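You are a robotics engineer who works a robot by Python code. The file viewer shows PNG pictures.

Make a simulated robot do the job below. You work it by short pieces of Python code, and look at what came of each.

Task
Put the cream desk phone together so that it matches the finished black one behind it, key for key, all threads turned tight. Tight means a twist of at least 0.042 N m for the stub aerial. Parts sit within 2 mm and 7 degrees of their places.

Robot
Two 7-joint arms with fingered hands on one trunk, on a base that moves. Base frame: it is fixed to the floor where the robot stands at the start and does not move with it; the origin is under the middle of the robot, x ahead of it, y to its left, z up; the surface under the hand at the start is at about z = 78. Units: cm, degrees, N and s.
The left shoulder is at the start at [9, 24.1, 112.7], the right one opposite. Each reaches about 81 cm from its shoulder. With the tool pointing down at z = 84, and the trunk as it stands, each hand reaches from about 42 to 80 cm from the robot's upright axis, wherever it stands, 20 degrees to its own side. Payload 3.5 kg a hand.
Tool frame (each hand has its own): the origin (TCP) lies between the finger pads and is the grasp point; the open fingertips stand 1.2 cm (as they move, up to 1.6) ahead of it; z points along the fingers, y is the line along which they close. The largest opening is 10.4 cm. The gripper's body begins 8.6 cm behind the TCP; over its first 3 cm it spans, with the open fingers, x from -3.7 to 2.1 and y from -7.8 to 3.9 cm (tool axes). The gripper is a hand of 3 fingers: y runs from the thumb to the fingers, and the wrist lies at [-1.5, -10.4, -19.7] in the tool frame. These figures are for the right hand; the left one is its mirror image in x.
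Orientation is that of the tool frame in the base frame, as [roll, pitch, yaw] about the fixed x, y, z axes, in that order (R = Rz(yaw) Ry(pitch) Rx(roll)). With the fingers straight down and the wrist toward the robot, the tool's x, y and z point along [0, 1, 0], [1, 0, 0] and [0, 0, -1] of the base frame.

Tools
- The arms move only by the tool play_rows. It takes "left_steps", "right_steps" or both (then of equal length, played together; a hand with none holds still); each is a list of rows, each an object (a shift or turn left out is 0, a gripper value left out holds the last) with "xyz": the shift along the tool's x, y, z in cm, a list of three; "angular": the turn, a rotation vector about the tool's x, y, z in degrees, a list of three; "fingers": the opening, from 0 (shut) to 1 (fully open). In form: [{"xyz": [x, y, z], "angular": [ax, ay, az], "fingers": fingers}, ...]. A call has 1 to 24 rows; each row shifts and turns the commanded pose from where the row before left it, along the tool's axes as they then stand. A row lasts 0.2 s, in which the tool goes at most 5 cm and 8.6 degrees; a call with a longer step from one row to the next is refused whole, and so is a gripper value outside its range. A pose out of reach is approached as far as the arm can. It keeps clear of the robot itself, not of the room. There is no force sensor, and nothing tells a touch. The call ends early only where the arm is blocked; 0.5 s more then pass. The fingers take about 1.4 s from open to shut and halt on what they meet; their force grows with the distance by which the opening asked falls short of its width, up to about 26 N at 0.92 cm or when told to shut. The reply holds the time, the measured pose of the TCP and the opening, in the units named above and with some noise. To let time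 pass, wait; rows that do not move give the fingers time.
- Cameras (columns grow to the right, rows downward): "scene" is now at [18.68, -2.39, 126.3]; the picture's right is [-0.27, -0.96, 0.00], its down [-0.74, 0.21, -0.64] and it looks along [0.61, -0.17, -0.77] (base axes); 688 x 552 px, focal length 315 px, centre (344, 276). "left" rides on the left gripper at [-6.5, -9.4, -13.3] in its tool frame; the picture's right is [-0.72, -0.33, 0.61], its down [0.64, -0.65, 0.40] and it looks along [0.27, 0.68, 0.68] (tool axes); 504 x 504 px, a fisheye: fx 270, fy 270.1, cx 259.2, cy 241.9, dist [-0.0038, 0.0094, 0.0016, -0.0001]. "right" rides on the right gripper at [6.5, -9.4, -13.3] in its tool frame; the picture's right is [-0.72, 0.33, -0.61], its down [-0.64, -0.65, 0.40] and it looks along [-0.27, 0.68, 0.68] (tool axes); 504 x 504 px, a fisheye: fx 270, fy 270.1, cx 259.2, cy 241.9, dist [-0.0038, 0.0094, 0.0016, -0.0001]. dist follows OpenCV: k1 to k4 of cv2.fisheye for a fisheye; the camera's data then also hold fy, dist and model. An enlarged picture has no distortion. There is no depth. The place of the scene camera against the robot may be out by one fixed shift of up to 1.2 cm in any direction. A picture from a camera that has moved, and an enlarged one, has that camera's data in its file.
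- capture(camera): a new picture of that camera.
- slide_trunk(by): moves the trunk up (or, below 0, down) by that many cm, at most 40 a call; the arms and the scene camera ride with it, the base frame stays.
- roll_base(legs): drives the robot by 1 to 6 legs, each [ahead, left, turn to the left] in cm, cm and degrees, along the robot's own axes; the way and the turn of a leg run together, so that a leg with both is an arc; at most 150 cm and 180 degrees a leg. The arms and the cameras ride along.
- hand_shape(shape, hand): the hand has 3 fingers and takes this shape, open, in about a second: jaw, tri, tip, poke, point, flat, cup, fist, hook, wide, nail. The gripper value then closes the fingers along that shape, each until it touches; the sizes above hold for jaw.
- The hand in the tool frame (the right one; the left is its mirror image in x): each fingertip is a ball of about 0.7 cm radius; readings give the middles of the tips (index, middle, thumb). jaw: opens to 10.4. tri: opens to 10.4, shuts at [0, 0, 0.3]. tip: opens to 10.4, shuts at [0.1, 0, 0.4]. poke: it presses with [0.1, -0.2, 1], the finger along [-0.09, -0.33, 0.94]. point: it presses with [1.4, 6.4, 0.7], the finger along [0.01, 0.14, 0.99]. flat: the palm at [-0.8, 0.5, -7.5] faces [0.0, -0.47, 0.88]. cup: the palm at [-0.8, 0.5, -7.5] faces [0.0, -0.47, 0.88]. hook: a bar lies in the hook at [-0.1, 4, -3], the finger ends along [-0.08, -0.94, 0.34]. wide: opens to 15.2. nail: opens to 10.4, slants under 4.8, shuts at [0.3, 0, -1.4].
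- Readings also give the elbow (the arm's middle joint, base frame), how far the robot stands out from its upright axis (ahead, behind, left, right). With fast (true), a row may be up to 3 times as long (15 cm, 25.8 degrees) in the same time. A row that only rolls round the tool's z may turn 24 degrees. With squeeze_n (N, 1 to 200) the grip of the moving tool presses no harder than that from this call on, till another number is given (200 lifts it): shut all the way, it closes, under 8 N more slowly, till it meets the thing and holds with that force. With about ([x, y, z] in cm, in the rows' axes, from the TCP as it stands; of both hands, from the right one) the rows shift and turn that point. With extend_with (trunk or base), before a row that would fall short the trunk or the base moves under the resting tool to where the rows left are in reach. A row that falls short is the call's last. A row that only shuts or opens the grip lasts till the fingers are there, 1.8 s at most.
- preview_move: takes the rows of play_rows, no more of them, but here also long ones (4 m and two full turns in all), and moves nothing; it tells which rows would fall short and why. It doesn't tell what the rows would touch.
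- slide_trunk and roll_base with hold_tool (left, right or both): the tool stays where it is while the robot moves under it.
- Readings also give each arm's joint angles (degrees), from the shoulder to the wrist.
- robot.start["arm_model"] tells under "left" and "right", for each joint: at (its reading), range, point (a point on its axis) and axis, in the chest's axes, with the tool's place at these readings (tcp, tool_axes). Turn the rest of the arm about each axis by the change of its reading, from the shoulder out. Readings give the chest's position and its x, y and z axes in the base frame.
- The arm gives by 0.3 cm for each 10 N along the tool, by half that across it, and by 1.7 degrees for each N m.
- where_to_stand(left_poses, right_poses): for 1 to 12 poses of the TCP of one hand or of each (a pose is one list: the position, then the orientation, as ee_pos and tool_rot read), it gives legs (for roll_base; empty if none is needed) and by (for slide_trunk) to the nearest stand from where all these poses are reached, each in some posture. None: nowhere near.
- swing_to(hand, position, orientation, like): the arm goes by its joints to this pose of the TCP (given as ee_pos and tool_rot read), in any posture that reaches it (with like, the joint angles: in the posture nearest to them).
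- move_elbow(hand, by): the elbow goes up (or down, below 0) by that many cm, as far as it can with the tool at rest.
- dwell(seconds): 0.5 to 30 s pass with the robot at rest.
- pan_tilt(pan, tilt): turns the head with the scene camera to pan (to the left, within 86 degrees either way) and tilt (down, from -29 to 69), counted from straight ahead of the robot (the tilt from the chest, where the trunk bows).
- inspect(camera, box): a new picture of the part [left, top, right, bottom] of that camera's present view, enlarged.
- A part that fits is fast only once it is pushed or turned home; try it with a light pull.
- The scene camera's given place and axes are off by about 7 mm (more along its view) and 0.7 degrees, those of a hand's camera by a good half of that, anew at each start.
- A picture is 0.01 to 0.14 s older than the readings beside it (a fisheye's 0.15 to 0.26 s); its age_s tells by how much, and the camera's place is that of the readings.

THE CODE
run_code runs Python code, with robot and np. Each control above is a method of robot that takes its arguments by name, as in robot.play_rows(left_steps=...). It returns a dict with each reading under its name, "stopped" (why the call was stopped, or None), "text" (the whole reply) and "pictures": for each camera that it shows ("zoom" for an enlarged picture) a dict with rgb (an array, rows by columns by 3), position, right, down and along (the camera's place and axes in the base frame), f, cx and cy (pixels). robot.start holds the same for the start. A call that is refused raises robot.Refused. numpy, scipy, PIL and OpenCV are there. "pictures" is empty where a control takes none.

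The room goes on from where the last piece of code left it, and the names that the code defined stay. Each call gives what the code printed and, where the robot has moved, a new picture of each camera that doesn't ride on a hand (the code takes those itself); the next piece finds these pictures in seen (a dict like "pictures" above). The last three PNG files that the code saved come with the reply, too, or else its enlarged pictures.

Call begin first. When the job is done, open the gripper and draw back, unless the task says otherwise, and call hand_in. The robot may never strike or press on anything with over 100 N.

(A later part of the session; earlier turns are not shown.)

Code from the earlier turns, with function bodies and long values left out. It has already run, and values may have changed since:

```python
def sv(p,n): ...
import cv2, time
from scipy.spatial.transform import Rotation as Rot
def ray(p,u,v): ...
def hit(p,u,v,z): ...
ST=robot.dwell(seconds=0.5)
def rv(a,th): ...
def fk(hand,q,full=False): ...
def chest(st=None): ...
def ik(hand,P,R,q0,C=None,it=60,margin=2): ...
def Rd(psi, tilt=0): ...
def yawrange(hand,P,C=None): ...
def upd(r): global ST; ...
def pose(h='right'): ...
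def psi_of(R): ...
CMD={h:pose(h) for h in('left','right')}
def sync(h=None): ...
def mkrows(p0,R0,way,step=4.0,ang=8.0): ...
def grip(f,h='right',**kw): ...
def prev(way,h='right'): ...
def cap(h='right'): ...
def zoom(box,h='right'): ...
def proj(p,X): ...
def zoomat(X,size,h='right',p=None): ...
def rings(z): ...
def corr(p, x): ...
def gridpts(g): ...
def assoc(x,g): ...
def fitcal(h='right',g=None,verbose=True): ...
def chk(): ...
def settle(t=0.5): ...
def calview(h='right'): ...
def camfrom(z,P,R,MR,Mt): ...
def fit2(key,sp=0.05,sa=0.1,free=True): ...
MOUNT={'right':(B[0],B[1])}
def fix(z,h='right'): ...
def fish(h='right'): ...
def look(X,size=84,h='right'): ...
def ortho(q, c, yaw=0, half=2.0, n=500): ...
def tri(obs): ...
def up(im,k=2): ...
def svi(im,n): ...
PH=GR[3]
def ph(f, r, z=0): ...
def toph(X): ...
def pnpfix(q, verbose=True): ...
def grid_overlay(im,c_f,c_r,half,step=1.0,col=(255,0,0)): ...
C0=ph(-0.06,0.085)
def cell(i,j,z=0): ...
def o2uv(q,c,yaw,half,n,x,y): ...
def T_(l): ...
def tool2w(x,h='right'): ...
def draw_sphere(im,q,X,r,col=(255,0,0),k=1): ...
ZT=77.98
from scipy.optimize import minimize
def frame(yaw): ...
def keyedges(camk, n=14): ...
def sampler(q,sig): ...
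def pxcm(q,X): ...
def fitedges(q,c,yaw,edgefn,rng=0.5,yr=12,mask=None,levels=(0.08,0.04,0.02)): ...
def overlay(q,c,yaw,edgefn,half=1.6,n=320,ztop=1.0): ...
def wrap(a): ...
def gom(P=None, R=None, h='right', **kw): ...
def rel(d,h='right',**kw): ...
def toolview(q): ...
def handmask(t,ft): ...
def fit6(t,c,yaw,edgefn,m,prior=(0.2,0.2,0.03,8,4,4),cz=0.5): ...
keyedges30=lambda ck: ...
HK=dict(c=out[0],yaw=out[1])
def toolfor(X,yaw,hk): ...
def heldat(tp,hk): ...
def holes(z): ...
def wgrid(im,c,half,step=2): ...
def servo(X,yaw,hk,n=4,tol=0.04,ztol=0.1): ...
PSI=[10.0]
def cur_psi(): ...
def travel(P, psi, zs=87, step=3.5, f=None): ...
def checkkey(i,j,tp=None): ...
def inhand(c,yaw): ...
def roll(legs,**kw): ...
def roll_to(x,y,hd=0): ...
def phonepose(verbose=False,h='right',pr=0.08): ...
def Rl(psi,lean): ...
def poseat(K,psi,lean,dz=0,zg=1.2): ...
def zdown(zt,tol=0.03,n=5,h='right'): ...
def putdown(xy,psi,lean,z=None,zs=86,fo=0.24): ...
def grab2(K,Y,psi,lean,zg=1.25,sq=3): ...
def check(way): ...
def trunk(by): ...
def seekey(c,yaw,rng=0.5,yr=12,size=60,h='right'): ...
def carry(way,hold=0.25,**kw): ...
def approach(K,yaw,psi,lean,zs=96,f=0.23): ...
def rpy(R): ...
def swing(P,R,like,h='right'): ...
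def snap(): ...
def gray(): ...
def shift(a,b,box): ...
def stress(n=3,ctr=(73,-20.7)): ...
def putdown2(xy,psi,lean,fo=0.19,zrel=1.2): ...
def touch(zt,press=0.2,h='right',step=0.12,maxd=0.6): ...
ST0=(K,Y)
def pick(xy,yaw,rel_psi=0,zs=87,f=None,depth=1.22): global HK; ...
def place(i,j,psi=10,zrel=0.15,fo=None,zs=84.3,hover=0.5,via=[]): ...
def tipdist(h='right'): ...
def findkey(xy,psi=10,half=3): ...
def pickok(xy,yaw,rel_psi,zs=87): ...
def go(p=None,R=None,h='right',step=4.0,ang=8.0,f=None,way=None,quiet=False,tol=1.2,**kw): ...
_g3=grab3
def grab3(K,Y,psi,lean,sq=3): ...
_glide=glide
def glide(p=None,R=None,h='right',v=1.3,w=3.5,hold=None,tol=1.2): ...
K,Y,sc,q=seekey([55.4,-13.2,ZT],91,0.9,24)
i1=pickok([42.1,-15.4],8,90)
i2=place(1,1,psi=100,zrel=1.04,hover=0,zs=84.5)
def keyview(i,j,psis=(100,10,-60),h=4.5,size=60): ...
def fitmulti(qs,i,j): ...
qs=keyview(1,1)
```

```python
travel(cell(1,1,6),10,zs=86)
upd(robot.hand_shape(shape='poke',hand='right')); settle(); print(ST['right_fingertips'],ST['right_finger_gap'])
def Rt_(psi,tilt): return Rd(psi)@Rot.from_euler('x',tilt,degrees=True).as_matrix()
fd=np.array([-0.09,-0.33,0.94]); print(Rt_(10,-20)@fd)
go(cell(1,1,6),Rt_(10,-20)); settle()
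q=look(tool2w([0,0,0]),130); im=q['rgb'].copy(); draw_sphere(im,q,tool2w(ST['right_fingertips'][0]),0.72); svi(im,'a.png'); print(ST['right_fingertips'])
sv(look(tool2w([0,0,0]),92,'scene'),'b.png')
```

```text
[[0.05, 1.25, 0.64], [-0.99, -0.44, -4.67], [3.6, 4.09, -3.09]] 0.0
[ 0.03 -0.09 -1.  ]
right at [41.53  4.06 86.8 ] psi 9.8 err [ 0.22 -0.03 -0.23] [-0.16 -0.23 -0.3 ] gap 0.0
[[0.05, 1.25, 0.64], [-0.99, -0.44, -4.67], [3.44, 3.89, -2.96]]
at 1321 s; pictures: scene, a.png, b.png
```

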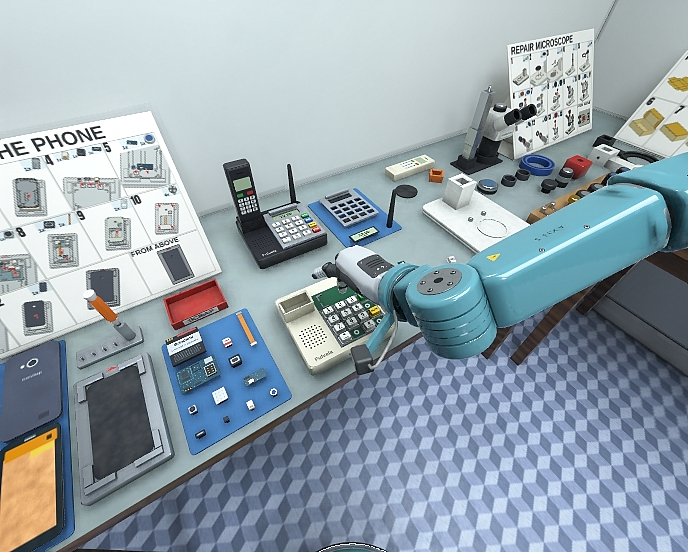

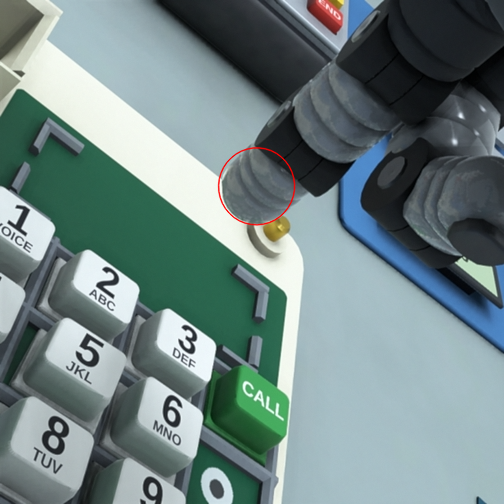

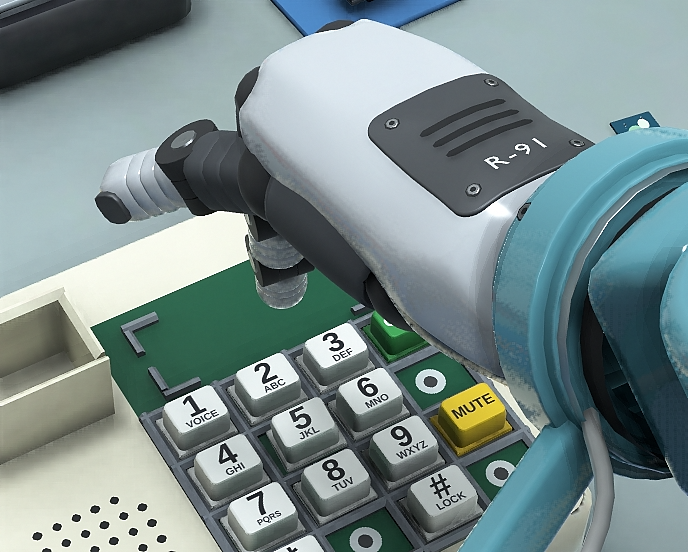

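```python
go(cell(1,1,12),Rd(10))
upd(robot.hand_shape(shape='jaw',hand='right')); settle(1); print(ST['right_fingertips'],ST['right_finger_gap'])
upd(robot.hand_shape(shape='poke',hand='right')); settle(1); print(ST['right_fingertips'],ST['right_finger_gap'])
sv(fish(),'a.png')
```

```text
right at [41.4   4.12 92.97] psi 9.8 err [ 0.09  0.03 -0.06] [ 0.13 -0.18 -0.2 ] gap 0.0
[[0.46, 5.84, 0.32], [-1.08, 5.98, 0.42], [3.58, 4.16, -3.22]] 4.38
[[0.21, -0.08, 0.27], [-0.97, -0.41, -4.63], [0.56, -0.31, -4.08]] 0.0
at 1327 s; pictures: scene, a.png
```

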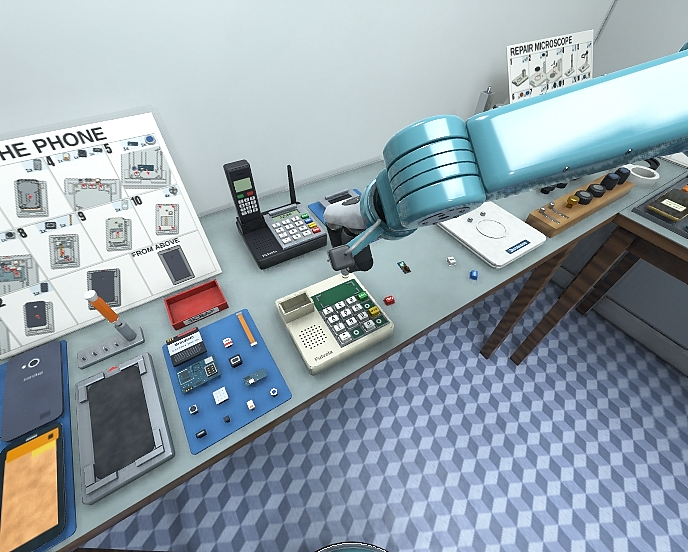

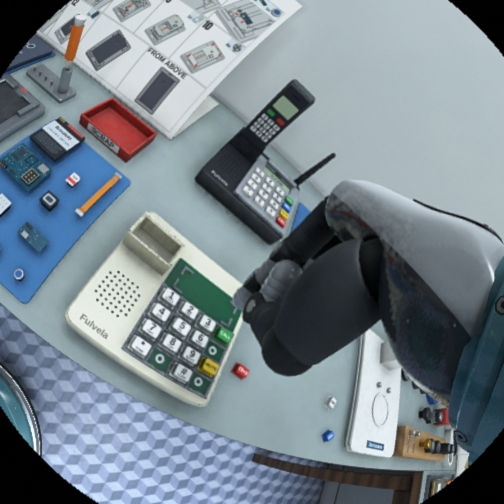

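```python
CT=np.array([0.17,-0.06,0.29])
def tipat(tp): return tp[0]+tp[1]@CT
def tipto(X,R=None,n=2,v=0.5):
    for i in range(n):
        settle(); tp=phonepose(); e=np.array(X)-tipat(tp)
        if np.abs(e).max()<0.05: break
        rel(e,step=v)
    settle(); tp=phonepose(); print('tip',toph(tipat(tp))); return tp
R=Rt_(10,-20); X=cell(1,1,1.15+0.72+0.6)+ph(0,0.25)-C0
go(way=[(X-R@CT+[0,0,3],R),(X-R@CT,R)],step=2); tipto(X)
ims=[]
def both(X):
    s=look(X,92,'scene')['rgb'][151:401,219:469]; h_=look(X,70)['rgb']
    return np.hstack([cv2.resize(s,(350,350),interpolation=cv2.INTER_CUBIC),cv2.resize(h_,(350,350),interpolation=cv2.INTER_AREA)])
ims.append(both(cell(1,1,1)))
tipto(X-[0,0,0.72],v=0.2,n=1); ims.append(both(cell(1,1,1)))
svi(np.vstack(ims),'a.png')
```

```text
right at [41.24  3.66 83.58] psi 9.8 err [-0.11 -0.01 -0.21] [-0.13  0.18 -0.2 ] gap 0.0
tip [ 0.98 -0.92  2.46]
tip [ 1.11 -0.92  1.8 ]
at 1333 s; pictures: scene, a.png
```

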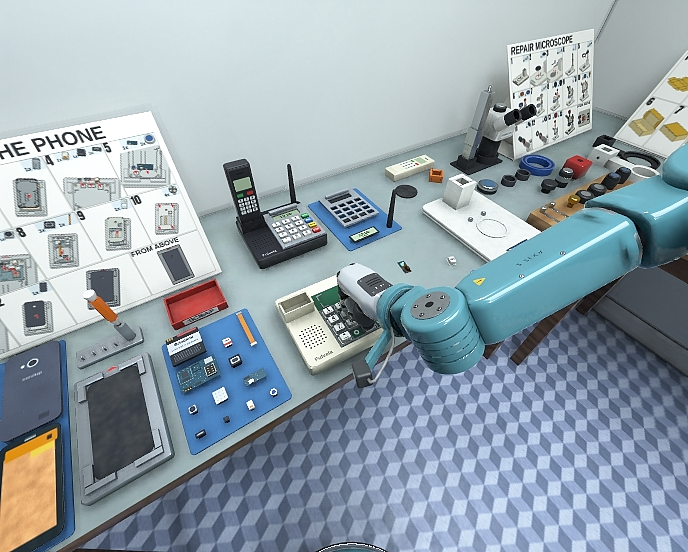

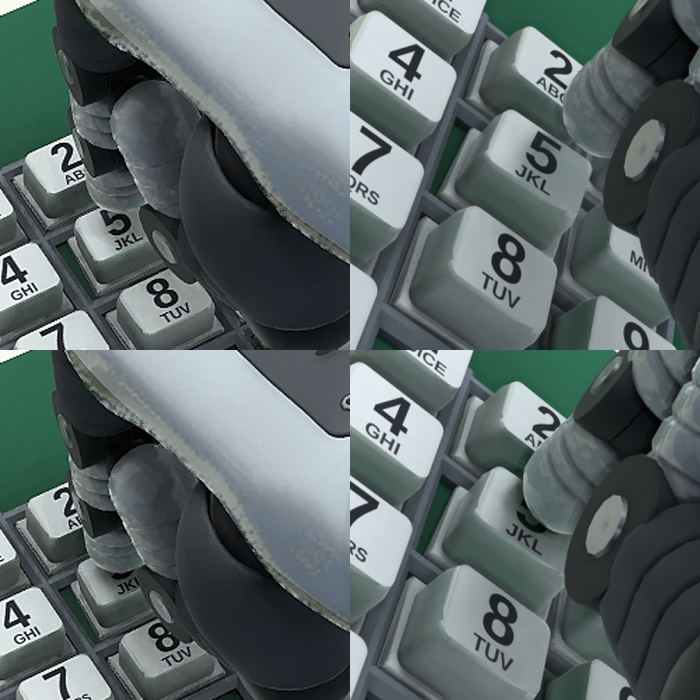

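```python
Lf=ph(0,-1)-C0; Fw=ph(1,0)-C0
rel([0,0,-0.12],step=0.1); ims=[]
for k in range(3):
    rel(Lf*0.15+Fw*0.02+[0,0,-0.03],step=0.1); settle(); print(toph(tipat(phonepose())),ST['right_fingertips'][0]); ims.append(both(cell(1,1,1))[:,350:])
svi(np.hstack(ims),'a.png')
```

```text
[ 1.14 -1.01  1.65] [0.2, 0.0, 0.27]
[ 1.07 -1.15  1.6 ] [0.22, 0.17, 0.24]
[ 1.13 -1.3   1.52] [0.22, 0.17, 0.24]
at 1338 s; pictures: scene, a.png
```

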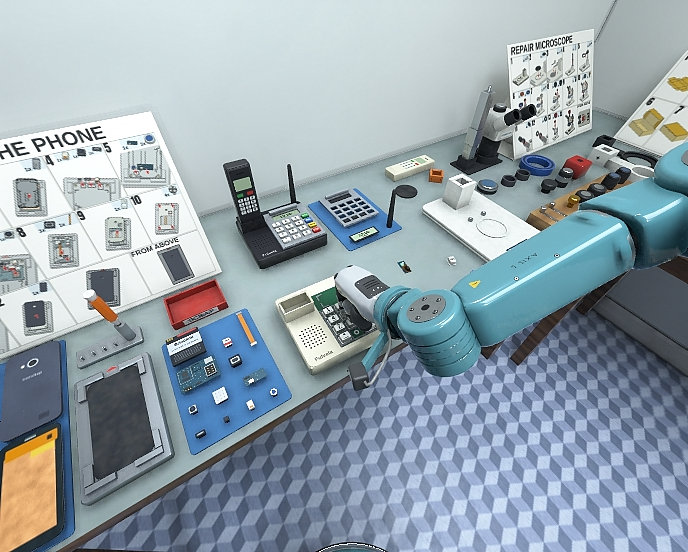

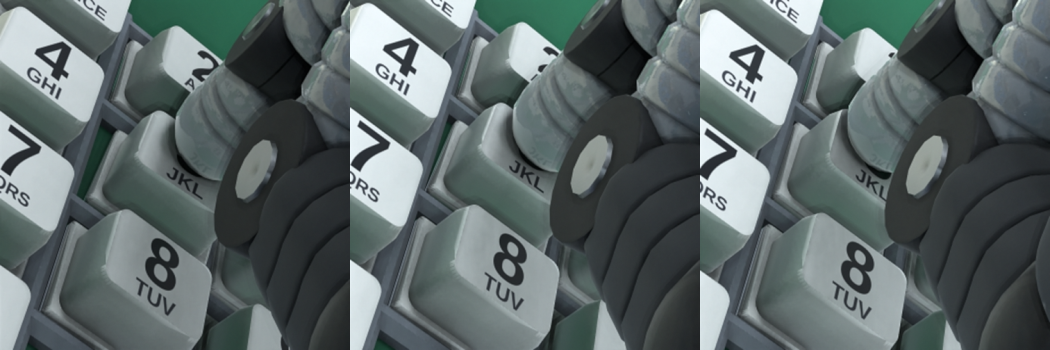

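```python
rel([0,0,1],step=0.25); rel([0,0,7]); go(None,Rd(10),quiet=True)
upd(robot.hand_shape(shape='tip',hand='right')); settle(2); print(ST['right_fingertips'],ST['right_finger_gap'])
grip(0.22); PSI[0]=10
qs=keyview(1,1,psis=(-60,10,100)); print(fitmulti(qs,1,1))
svi(np.hstack([ortho(q,cell(1,1,1.0),PH,2,400) for q in qs]),'a.png')
```

```text
[[0.05, 5.43, 0.39], [-0.97, -0.41, -4.63], [-0.04, -5.9, 0.16]] 10.0
gap 2.24 [[-0.06, 1.83, 0.31], [-0.91, -0.37, -4.75], [0.02, -1.92, 0.35]]
(array([-0.  , -0.03, -0.  , -0.98,  0.96,  1.4 ]), np.float64(0.8389826309846155))
at 1356 s; pictures: scene, a.png
```

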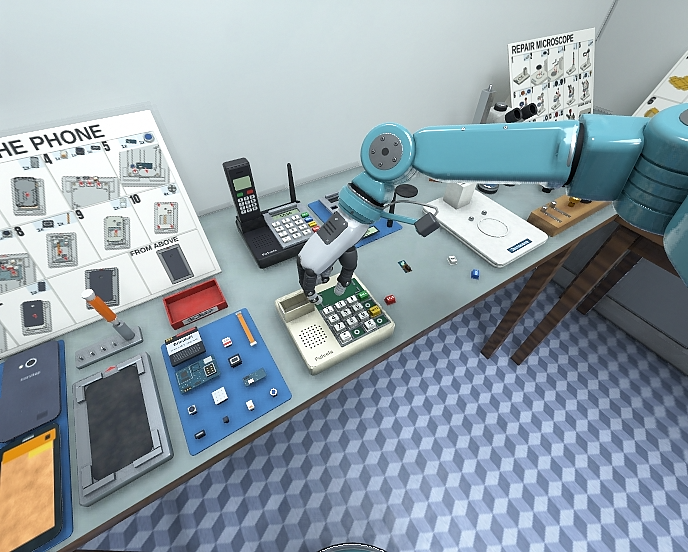

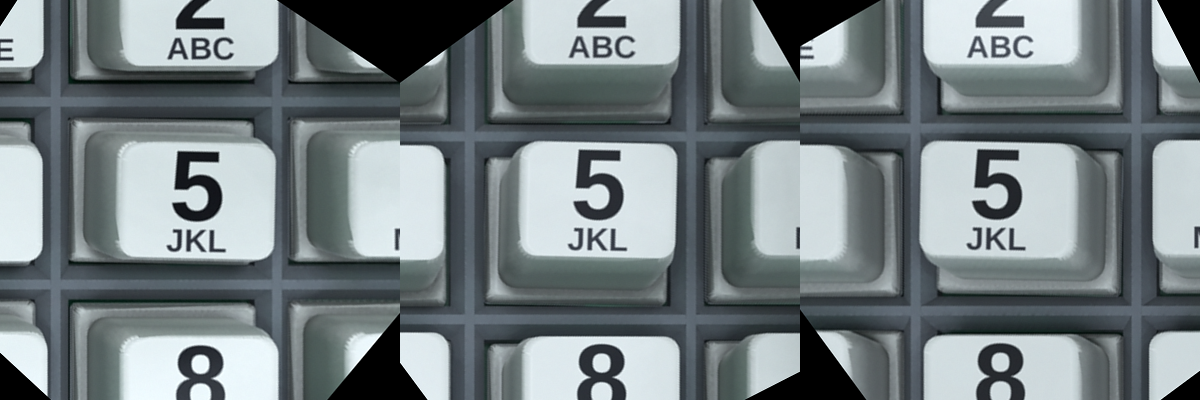

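```python
def place(i,j,psi=10,zrel=1.04,zs=84.5,via=[]):
    X=cell(i,j,zrel); Pt,Rt=toolfor(X,PH,HK); ps=psi+wrap(psi_of(Rt)-psi); assert abs(ps-psi)<20
    p0,R0=CMD['right']; a0=cur_psi(); s=np.r_[p0[:2],zs]; e=np.r_[Pt[:2],zs]; mid=np.r_[ph(0,11)[:2],zs]
    way=[(s,R0)]; n=max(1,int(np.ceil(abs(ps-a0)/70)))
    way+=[(s+(mid-s)*k/n,Rd(a0+(ps-a0)*k/n)) for k in range(1,n+1)]
    check(way+[(e,Rt),(Pt,Rt)])
    for P,R in way: glide(P,R,hold=0.25,v=2.0,w=5)
    PSI[0]=ps; settle(); ref=gray()
    out,im0=inhand(np.r_[HK['c'][:2],-HK['depth']-0.01],HK['yaw0']); d=np.r_[out[0]-HK['c'],out[1]-HK['yaw']]
    if out[3]>0.5: HK.update(c=out[0],yaw=(out[1]+HK['yaw'])/2)
    else: print('poor refit, kept the first')
    Pt,Rt=toolfor(X,PH,HK); glide(e,Rt,hold=0.25,v=2.0); settle()
    tp=phonepose(); Pc,Rc=CMD['right']; glide(Pc+Pt-tp[0]+[0,0,0.1],Rt@tp[1].T@Rc,v=0.6)
    tp,e=servo(X,PH,HK,n=5,ztol=0.06); sh=shift(ref,gray(),(205,175,290,240)); print('shift in hand',sh)
    if np.abs(e[:2]).max()>0.07 or tipdist()<1.8 or max(abs(sh[0]),abs(sh[1]))>6: svi(np.hstack([ref,gray()]),'c.png'); raise RuntimeError('servo')
    print('at release',toph(heldat(tp,HK)[0])-toph(cell(i,j)))
    a=cv2.resize(look(tool2w([0,0,1.0]),60)['rgb'],(300,300),interpolation=cv2.INTER_AREA)
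    grip(0.16 if abs(wrap(2*HK['yaw']))<90 else 0.2); settle()
    rel([0,0,1.5],step=0.7); R=CMD['right'][1]; rel(R@[-1.5,1.5,-1.0]); settle()
    return np.hstack([im0,a,checkkey(i,j)])
sync()
i1=pickok([43.95,-24.7],52,90); svi(i1,'a.png')
i2=place(1,3,psi=100); svi(np.hstack([i1,i2]),'a.png')
sync()
i1=pickok(ST0[0][:2],81.7,-90); svi(i1,'b.png')
i2=place(3,1,psi=-80); svi(np.hstack([i1,i2]),'b.png')
```

```text
Traceback (most recent call last):
  File "code100", line 22, in <module>
    i1=pickok([43.95,-24.7],52,90); svi(i1,'a.png')
  File "code88", line 3, in pickok
    im=pick(xy,yaw,rel_psi,zs=zs if k==0 else 83.5)
  File "code84", line 6, in pick
    check([(np.r_[p0[:2],zs]+(np.r_[K[:2],zs]-np.r_[p0[:2],zs])*i/n,Rd(a0+(psi-a0)*i/n)) for i in range(n+1)]+[(K+[0,0,1.2],Rd(psi))])
    ~~~~~^^^^^^^^^^^^^^^^^^^^^^^^^^^^^^^^^^^^^^^^^^^^^^^^^^^^^^^^^^^^^^^^^^^^^^^^^^^^^^^^^^^^^^^^^^^^^^^^^^^^^^^^^^^^^^^^^^^^^^^^^^^^^
  File "code61", line 3, in check
    if 'every row' not in t: raise RuntimeError(t)
                             ^^^^^^^^^^^^^^^^^^^^^
RuntimeError: right hand would fall short: row 3 (row 3: joint 6 at its end (1 is at the shoulder); short by 2.0 cm and 0.0 degrees; the last pose is in reach with the trunk moved by -10.0 cm; with extend_with the robot looks for a place from which the rows are in reach)
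right fingertips at the last pose, as now bent (base frame): [[42.5, -23.7, 78.9], [44.8, -24.3, 84.1], [45.4, -26.0, 79.0]]
at 1356 s; pictures: scene
```

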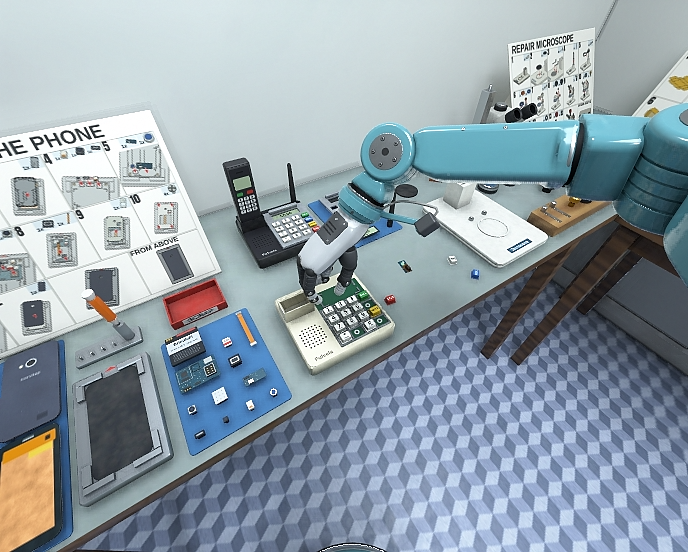

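```python
i1=pickok([43.95,-24.7],52,-90); svi(i1,'a.png')
i2=place(1,3,psi=-80); svi(np.hstack([i1,i2]),'a.png')
sync()
i1=pickok(ST0[0][:2],81.7,-90); svi(i1,'b.png')
i2=place(3,1,psi=-80); svi(np.hstack([i1,i2]),'b.png')
```

```text
key [ 44.   -24.7   77.98] 56.0 0.61
touch 0.02/0.03 0.05/0.18 0.02/0.27
key from pinch [-0.02  0.04  0.01] 0.63 [[-0.01, 1.93, 0.37], [-0.91, -0.37, -4.75], [0.02, -1.92, 0.35]]
gap 1.07 [[0.11, 1.24, 0.38], [-0.95, -0.37, -5.09], [0.01, -1.46, 0.33]]
gap 1.0 [[0.11, 1.24, 0.38], [-0.92, -0.46, -5.22], [-0.04, -1.46, 0.31]]
gap 1.0 [[0.11, 1.24, 0.38], [-0.92, -0.46, -5.22], [-0.04, -1.46, 0.31]]
in hand [-0.12  0.08 -1.23] 89.5 [0.7  1.81] 0.64 gap 1.0
in hand [-0.11  0.05 -1.25] 90.5 [-0.55  1.4 ] 0.7 gap 1.0
servo 2 err [ 0.01 -0.01  0.05] [ 0.03 -0.21  0.21]
shift in hand (0, 0, 0.99)
at release [-0.01 -0.01  0.99]
gap 1.79 [[-0.08, 1.77, 0.49], [-0.89, -0.37, -4.94], [-0.05, -1.89, 0.27]]
placed [-0.04 -0.02  0.  ] 0.1 0.68
key [ 49.   -22.49  77.98] 81.4 0.73
touch -0.10/-0.13 -0.09/-0.00 -0.10/0.11 -0.09/0.24
key from pinch [-0.1   0.09 -0.1 ] 0.72 [[0.03, 1.78, 0.39], [-0.75, -0.4, -4.76], [-0.07, -1.97, 0.31]]
gap 1.21 [[0.09, 1.22, 0.46], [-0.79, -0.24, -5.21], [0.04, -1.46, 0.29]]
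gap 1.16 [[0.09, 1.22, 0.46], [-0.79, -0.4, -5.13], [0.0, -1.58, 0.29]]
gap 1.16 [[0.09, 1.22, 0.46], [-0.79, -0.4, -5.13], [0.0, -1.58, 0.29]]
in hand [-0.11 -0.08 -1.22] 89.8 [-2.9   1.57] 0.73 gap 1.16
in hand [-0.2  -0.19 -1.24] 89.1 [-6.32 -0.02] 0.52 gap 1.08
servo 1 err [-0.01  0.01  0.02] [-0.2   0.21 -0.04]
shift in hand (0, 1, 0.98)
at release [0.01 0.01 1.02]
gap 1.72 [[0.05, 1.69, 0.47], [-0.82, -0.32, -5.26], [-0.01, -1.69, 0.33]]
placed [0.   0.01 0.  ] -0.1 0.77
at 1433 s; pictures: scene, a.png, b.png
```

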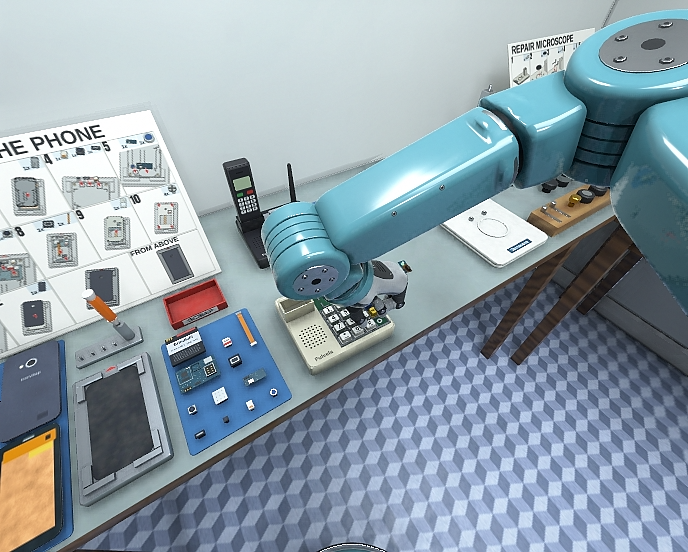

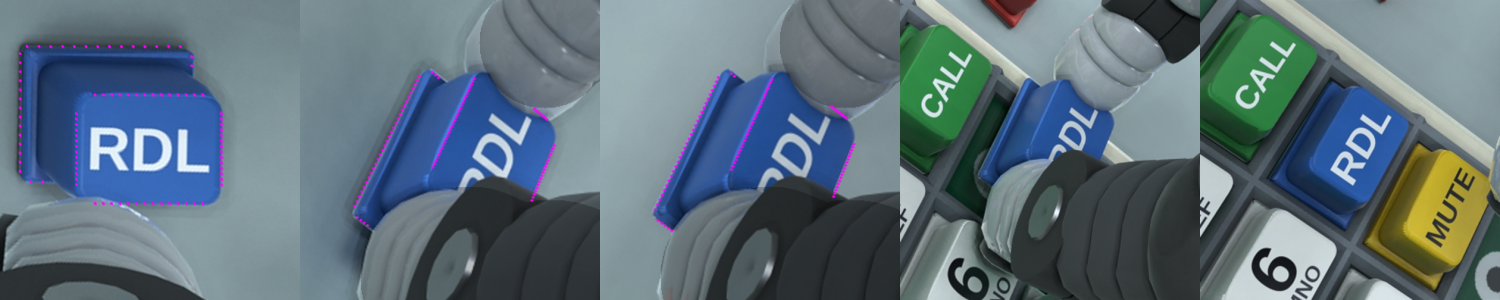

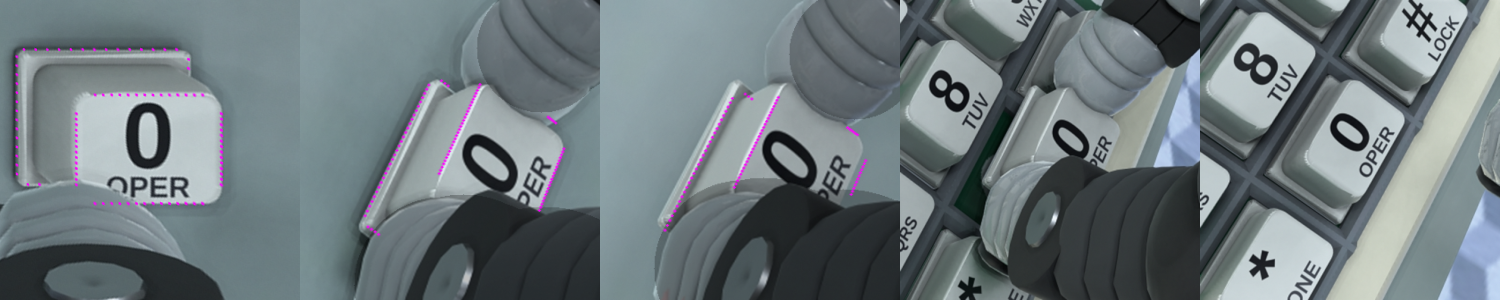

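```python
sync()
i1=pickok([43.65,-5.6],183,-180); svi(i1,'b.png')
carry([(np.array([45,-10,80.2]),Rd(20)),(np.array([45.5,-15,80.2]),Rd(90))],v=2,w=5)
a=putdown2([45.5,-15],90,0,fo=0.19,zrel=1.24); PSI[0]=90
K,Y,sc,q=seekey([45.5,-15,ZT],270,0.6,18); print(K,Y,sc); assert sc>0.5
i1=pickok(K[:2],Y,-270,zs=83.5); svi(i1,'a.png')
```

```text
key [43.89 -5.56 77.98] 183.9 0.73
touch -0.11/-0.09 0.05/0.19 0.05/0.31
key from pinch [-0.07  0.12  0.02] 0.72 [[0.0, 1.62, 0.38], [-0.81, -0.3, -4.72], [-0.01, -1.7, 0.3]]
gap 0.26 [[0.04, 1.15, 0.51], [-0.81, -0.3, -4.72], [-0.02, -1.29, 0.37]]
gap 0.96 [[0.1, 1.13, 0.36], [-0.77, -0.27, -5.31], [0.04, -1.16, 0.27]]
gap 0.92 [[0.1, 1.13, 0.36], [-0.77, -0.27, -5.31], [0.04, -1.3, 0.28]]
in hand [-0.03  0.03 -1.22] 177.1 [-2.18  2.08] 0.74 gap 0.92
   [ 44.93 -10.35  80.37] 0.9 [0.1, 1.13, 0.36] [0.05, -1.23, 0.29]
   [ 45.25 -14.99  80.17] 0.9 [0.1, 1.13, 0.36] [0.05, -1.23, 0.29]
   [ 45.43 -15.12  79.98] 0.9 [0.1, 1.13, 0.36] [0.05, -1.23, 0.29]
down at [ 45.69 -15.05  79.18]
gap 2.15 [[-0.02, 1.74, 0.44], [-0.77, -0.27, -5.31], [0.13, -1.81, 0.28]]
[ 45.67 -15.08  77.98] 270.3072606188437 0.7399547020743665
key [ 45.73 -15.15  77.98] 270.6 0.74
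touch 0.15/-0.11 -0.04/-0.18 -0.05/-0.07 -0.02/0.08 -0.07/0.15 -0.05/0.29
key from pinch [-0.02 -0.05  0.03] 0.73 [[0.03, 1.88, 0.4], [-0.9, -0.39, -4.63], [0.01, -1.93, 0.33]]
gap 1.05 [[0.13, 1.46, 0.5], [-0.9, -0.39, -4.63], [0.04, -1.41, 0.37]]
gap 1.05 [[0.09, 1.34, 0.47], [-0.9, -0.38, -5.33], [0.02, -1.43, 0.36]]
gap 0.91 [[0.09, 1.34, 0.47], [-0.9, -0.38, -5.33], [0.02, -1.43, 0.36]]
in hand [-0.05  0.14 -1.24] 270.6 [0.61 0.87] 0.68 gap 0.91
at 1490 s; pictures: scene, b.png, a.png
```

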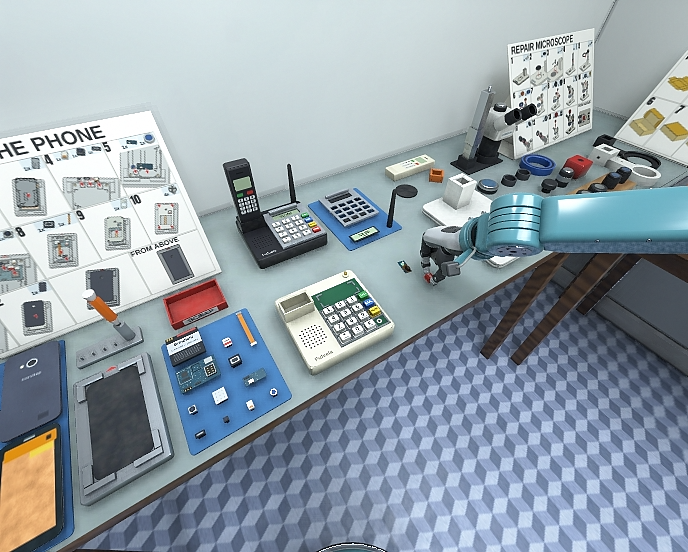

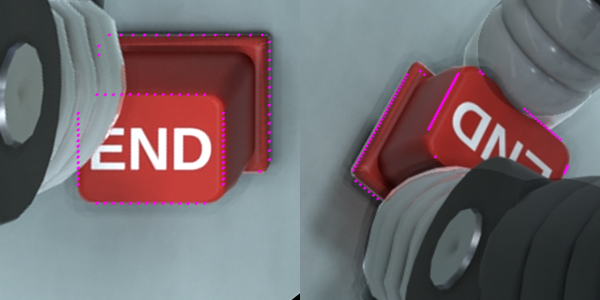

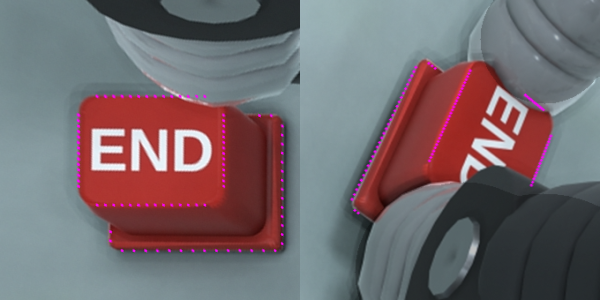

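```python
i2=place(3,3,psi=100,zrel=1.0); svi(i2,'a.png')
QS=[]
for psi,X in [(100,ph(3,-4,9)),(10,ph(6,3,9))]:
    travel(X,psi,zs=88); settle(); tp=phonepose(True); QS.append(camfrom(look(ph(0,0,1),150),*tp,*MOUNT['right']))
svi(np.hstack([ortho(q,ph(0,0,1),PH,5.2,560) for q in QS]),'b.png')
for i in range(4):
    print(' | '.join(str(np.round(fitmulti(QS,i,j)[0][:4],2).tolist()) for j in range(4)))
```

```text
in hand [-0.01  0.14 -1.24] 271.3 [0.01 1.57] 0.73 gap 0.91
servo 1 err [-0.02  0.02 -0.02] [-0.36 -0.07 -0.13]
shift in hand (0, 1, 0.98)
at release [0.02 0.02 1.02]
gap 1.88 [[0.0, 1.84, 0.57], [-0.9, -0.38, -5.33], [-0.05, -1.93, 0.45]]
placed [ 0.03 -0.02  0.  ] 0.7 0.74
marks disagree [ 0.1  -0.58  0.  ] [ 0.11 -0.07  0.01]
pnp [45] [-0.11  0.06  0.01  0.04 -0.01  0.11]
pnp [45] [ 0.06 -0.03  0.02  0.02 -0.01  0.06]
[-0.0, -0.02, 0.01, 0.62] | [0.01, 0.02, 0.03, 0.14] | [0.0, -0.01, 0.01, 0.05] | [-0.09, 0.08, 0.27, -1.08]
[-0.03, -0.03, 0.02, 0.27] | [-0.0, -0.01, 0.02, -1.04] | [0.02, 0.01, -0.01, 0.05] | [0.01, 0.01, -0.13, 0.33]
[0.01, 0.02, 0.0, 0.02] | [-0.03, 0.02, 0.01, 0.03] | [0.01, -0.04, 0.01, -0.13] | [0.02, -0.04, 0.04, -0.06]
[-0.01, -0.0, 0.01, -0.44] | [0.02, 0.01, 0.01, -0.07] | [0.03, -0.04, -0.02, 0.03] | [0.05, -0.08, 0.22, 0.25]
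at 1515 s; pictures: scene, a.png, b.png
```

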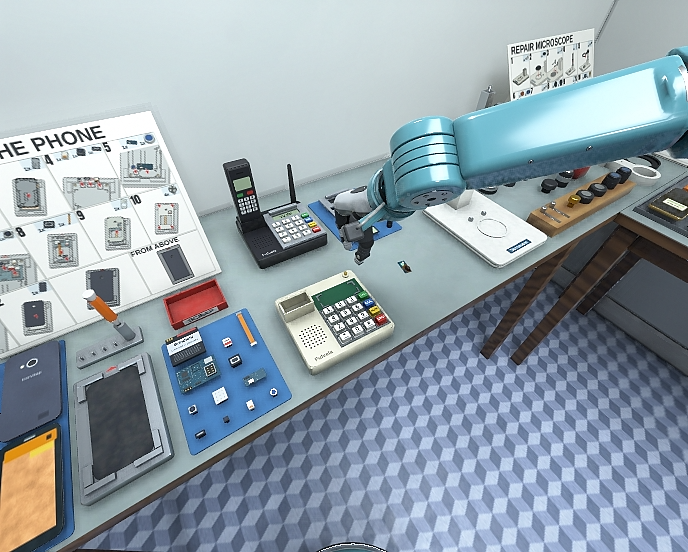

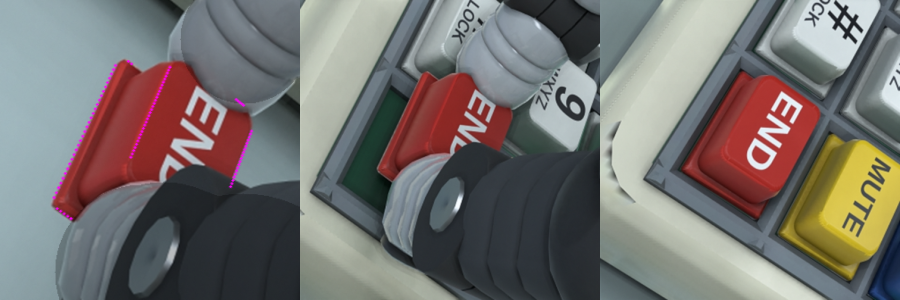

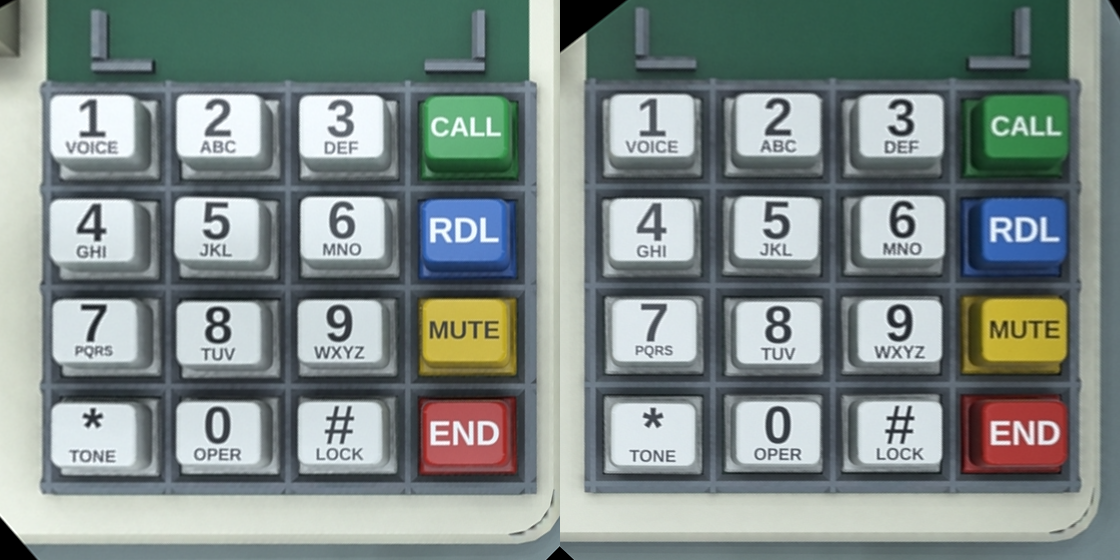

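```python
travel(np.array([48,-6,94.]),10); roll_to(1.5,8,ST['robot x, y, heading'][2]); PSI[0]=10
upd(robot.pan_tilt(pan=-12,tilt=42))
travel(np.array([70,-12,93.]),10); settle()
qa=look([66,-7.5,79],190); sv(qa,'a.png')
travel(np.array([64,-4,92.]),85); settle()
qb=look([68,-7.5,79],150); sv(qb,'b.png')
travel(np.array([58,-8,92.]),30); settle()
qc=look([67,-8,79],120); sv(qc,'c.png')
```

```text
base [1.61, 7.34, -0.9] stands out [60.9, 24.0, 58.9, 54.7] trunk [-21.0, 54.4]
at 1529 s; pictures: scene, a.png, b.png, c.png
```

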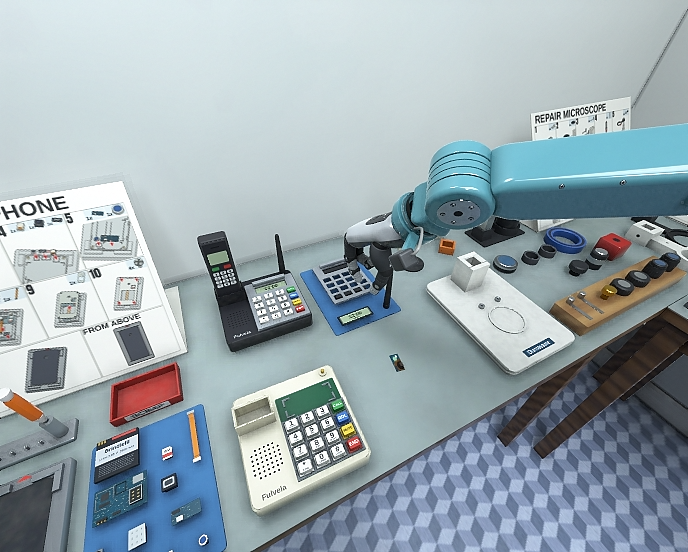

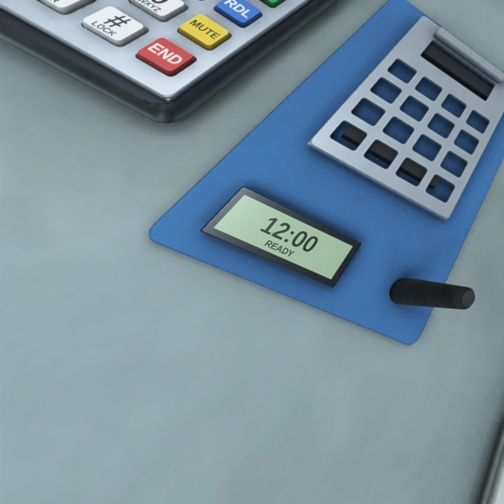

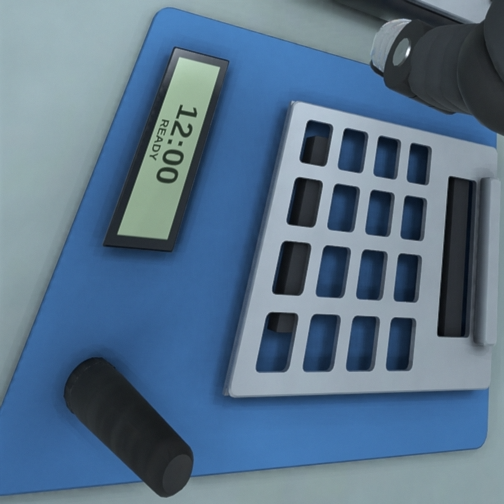

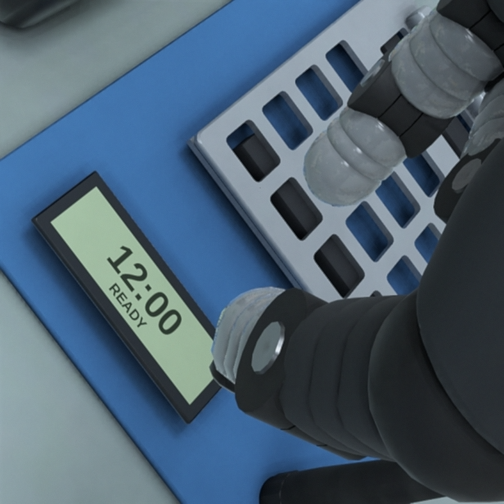

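```python
for nm,ob in dict(lcdFL=[(qa,213,229),(qb,178,57),(qc,49,220)],lcdBL=[(qa,245,194),(qb,220,67),(qc,95,186)],lcdFR=[(qa,331,278),(qb,118,235),(qc,190,405)],lcdBR=[(qa,352,245),(qb,168,240)],
  dFL=[(qa,201,231),(qb,173,47),(qc,32,220)],dBL=[(qa,242,186),(qb,229,60),(qc,95,171)],dFR=[(qa,334,287),(qb,104,246),(qc,189,421)],
  pFL=[(qa,311,141),(qb,293,102),(qc,196,141)],pFR=[(qa,449,217),(qb,228,394)],aertop=[(qa,469,297),(qb,178,475)],matFL=[(qa,150,234),(qb,163,8)]).items():
    print(nm,*tri(ob))
Rlow=Rd(40)@Rot.from_euler('x',-35,degrees=True).as_matrix()
way=[(np.array([58,-4,88.]),Rlow)]; check(way); go(way=way); settle()
qd=look([63,-7.5,79],100); qe=look([71,-7.5,79.5],110); print(qd['position']); sv(qd,'a.png'); sv(qe,'b.png')
qf=look([69,8,81.5],110); sv(qf,'c.png')
```

```text
lcdFL [60.68 -4.99 79.14] [0.088, 0.09, 0.038]
lcdBL [62.45 -4.58 79.04] [0.11, 0.052, 0.061]
lcdFR [ 62.18 -11.1   79.03] [0.159, 0.071, 0.09]
lcdBR [ 64.03 -10.67  78.25] [0.102, 0.102]
dFL [60.33 -4.73 79.  ] [0.109, 0.059, 0.06]
dBL [62.62 -4.17 79.12] [0.13, 0.054, 0.078]
dFR [ 61.98 -11.52  78.97] [0.097, 0.07, 0.039]
pFL [66.19 -4.48 79.13] [0.179, 0.068, 0.144]
pFR [ 68.75 -14.23  78.36] [0.001, 0.001]
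aertop [ 64.1  -15.02  87.6 ] [0.086, 0.086]
matFL [59.18 -3.17 77.75] [0.03, 0.03]
right at [57.92 -3.94 87.93] psi 39.9 err [-0.08  0.06 -0.07] [-0.08 -0.06 -0.2 ] gap 2.32
[42.36 -8.52 93.49]
at 1531 s; pictures: scene, a.png, b.png, c.png
```

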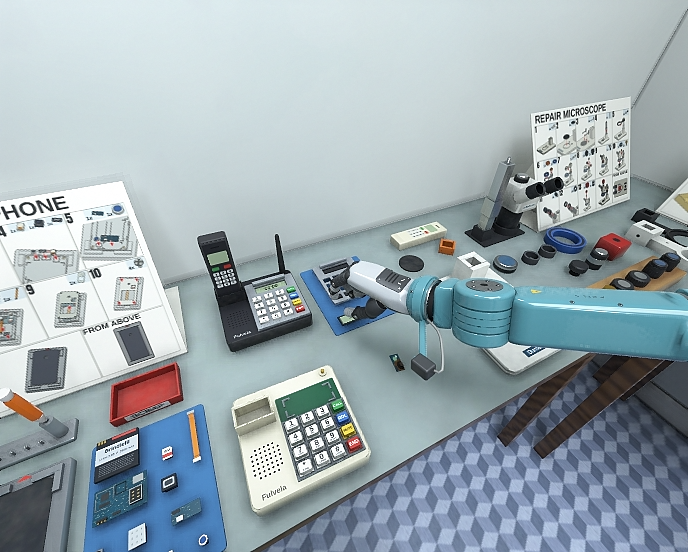

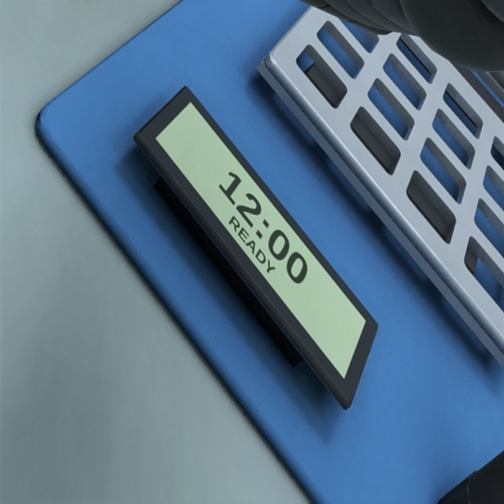

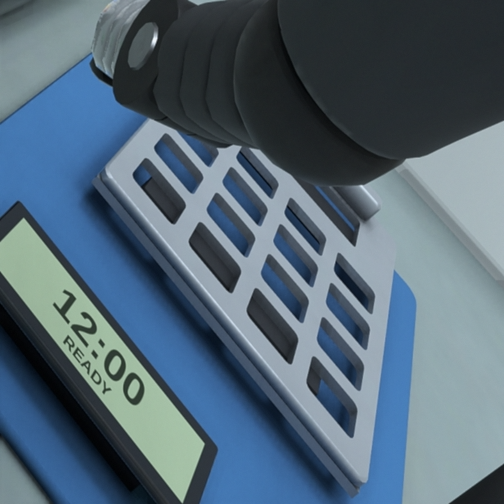

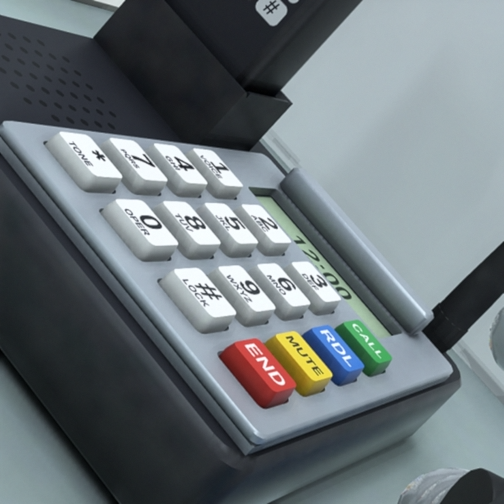

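```python
def lcdcorners(q,c,yaw):
    # the green face as a rectangle, from a top view at c[2]
    im=ortho(q,c,yaw,4.5,900).astype(int); m=((im[...,1]-im[...,2]>15)&(im[...,1]>120)&(im[...,1]>=im[...,0])).astype(np.uint8)
    m=cv2.morphologyEx(m,cv2.MORPH_OPEN,np.ones((3,3),np.uint8))
    cs,_=cv2.findContours(m,cv2.RETR_EXTERNAL,cv2.CHAIN_APPROX_NONE); cc=max(cs,key=cv2.contourArea)
    box=cv2.boxPoints(cv2.minAreaRect(cc)); box=box[np.argsort(box[:,0])]; L=box[:2][np.argsort(box[:2,1])]; R_=box[2:][np.argsort(box[2:,1])]
    return [o2uv(q,c,yaw,4.5,900,*p) for p in (L[0],L[1],R_[0],R_[1])],cv2.contourArea(cc)/1e4   # BL FL BR FR
DC=np.array([62.3,-7.85,79.05]); DV=[]
for psi,off in [(15,(-2.5,3,5)),(-45,(-2.5,3.5,5)),(75,(-3,3,9.5)),(15,(-3,3,6))]:
    travel(DC+Rd(psi)@[off[0],off[1],0]+[0,0,off[2]],psi,zs=90); settle(); q=look(DC,135); DV.append(q)
cs=[lcdcorners(q,DC,13.7) for q in DV]; print([c_[1] for c_ in cs])
LC=[tri([c_[0][k] for c_ in cs]) for k in range(4)]
for x in LC: print(x)
svi(np.vstack([np.hstack([ortho(q,DC,13.7,4.5,500)[130:370] for q in DV[k:k+2]]) for k in (0,2)]),'a.png')
```

```text
Traceback (most recent call last):
  File "code106", line 10, in <module>
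    travel(DC+Rd(psi)@[off[0],off[1],0]+[0,0,off[2]],psi,zs=90); settle(); q=look(DC,135); DV.append(q)
    ~~~~~~^^^^^^^^^^^^^^^^^^^^^^^^^^^^^^^^^^^^^^^^^^^^^^^^^^^^^
  File "code31", line 41, in travel
    ok=go(way=way,step=step,f=f,quiet=True); PSI[0]=psi
  File "code89", line 14, in go
    sync(h); raise RuntimeError('move fell short at %s err %s %s'%(pm,e,ea))
             ^^^^^^^^^^^^^^^^^^^^^^^^^^^^^^^^^^^^^^^^^^^^^^^^^^^^^^^^^^^^^^^
RuntimeError: move fell short at [ 63.29 -12.14  85.82] err [ 0.28 -0.05  1.77] [-1.35 -1.62 -0.3 ]
at 1536 s; pictures: scene, 2482_zoom.png
```

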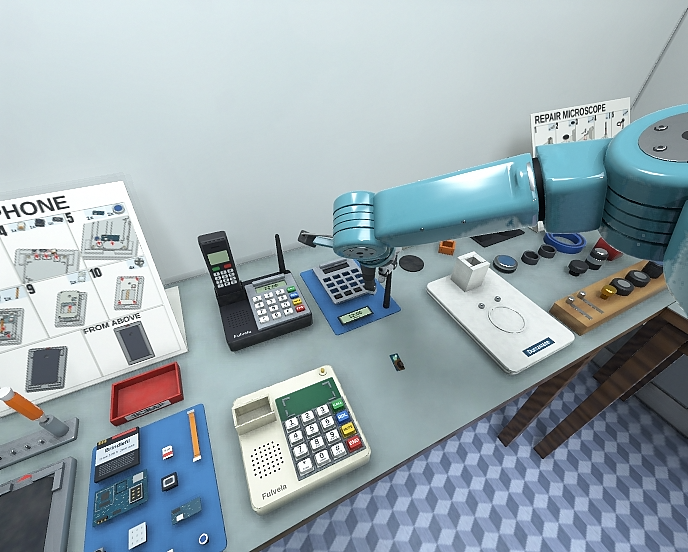

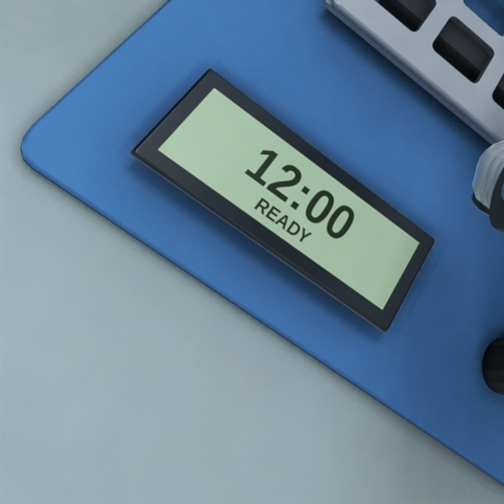

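```python
s0=look([64,-14,84],92,'scene')
P0,R0=CMD['right']; rows=mkrows(P0,R0,[(P0+[0,0,8],R0)],step=0.7); upd(robot.play_rows(right_steps=rows)); settle(); sync(); print(pose()[0],pose()[0]-P0,ST['right_fingertips'])
s1=look([64,-14,84],92,'scene'); svi(np.hstack([s0['rgb'],s1['rgb']]),'a.png')
```

```text
[ 63.19 -12.19  92.15] [-0.1  -0.05  6.33] [[0.0, 1.78, 0.41], [-0.96, -0.38, -4.66], [-0.01, -1.81, 0.24]]
at 1540 s; pictures: scene, a.png
```

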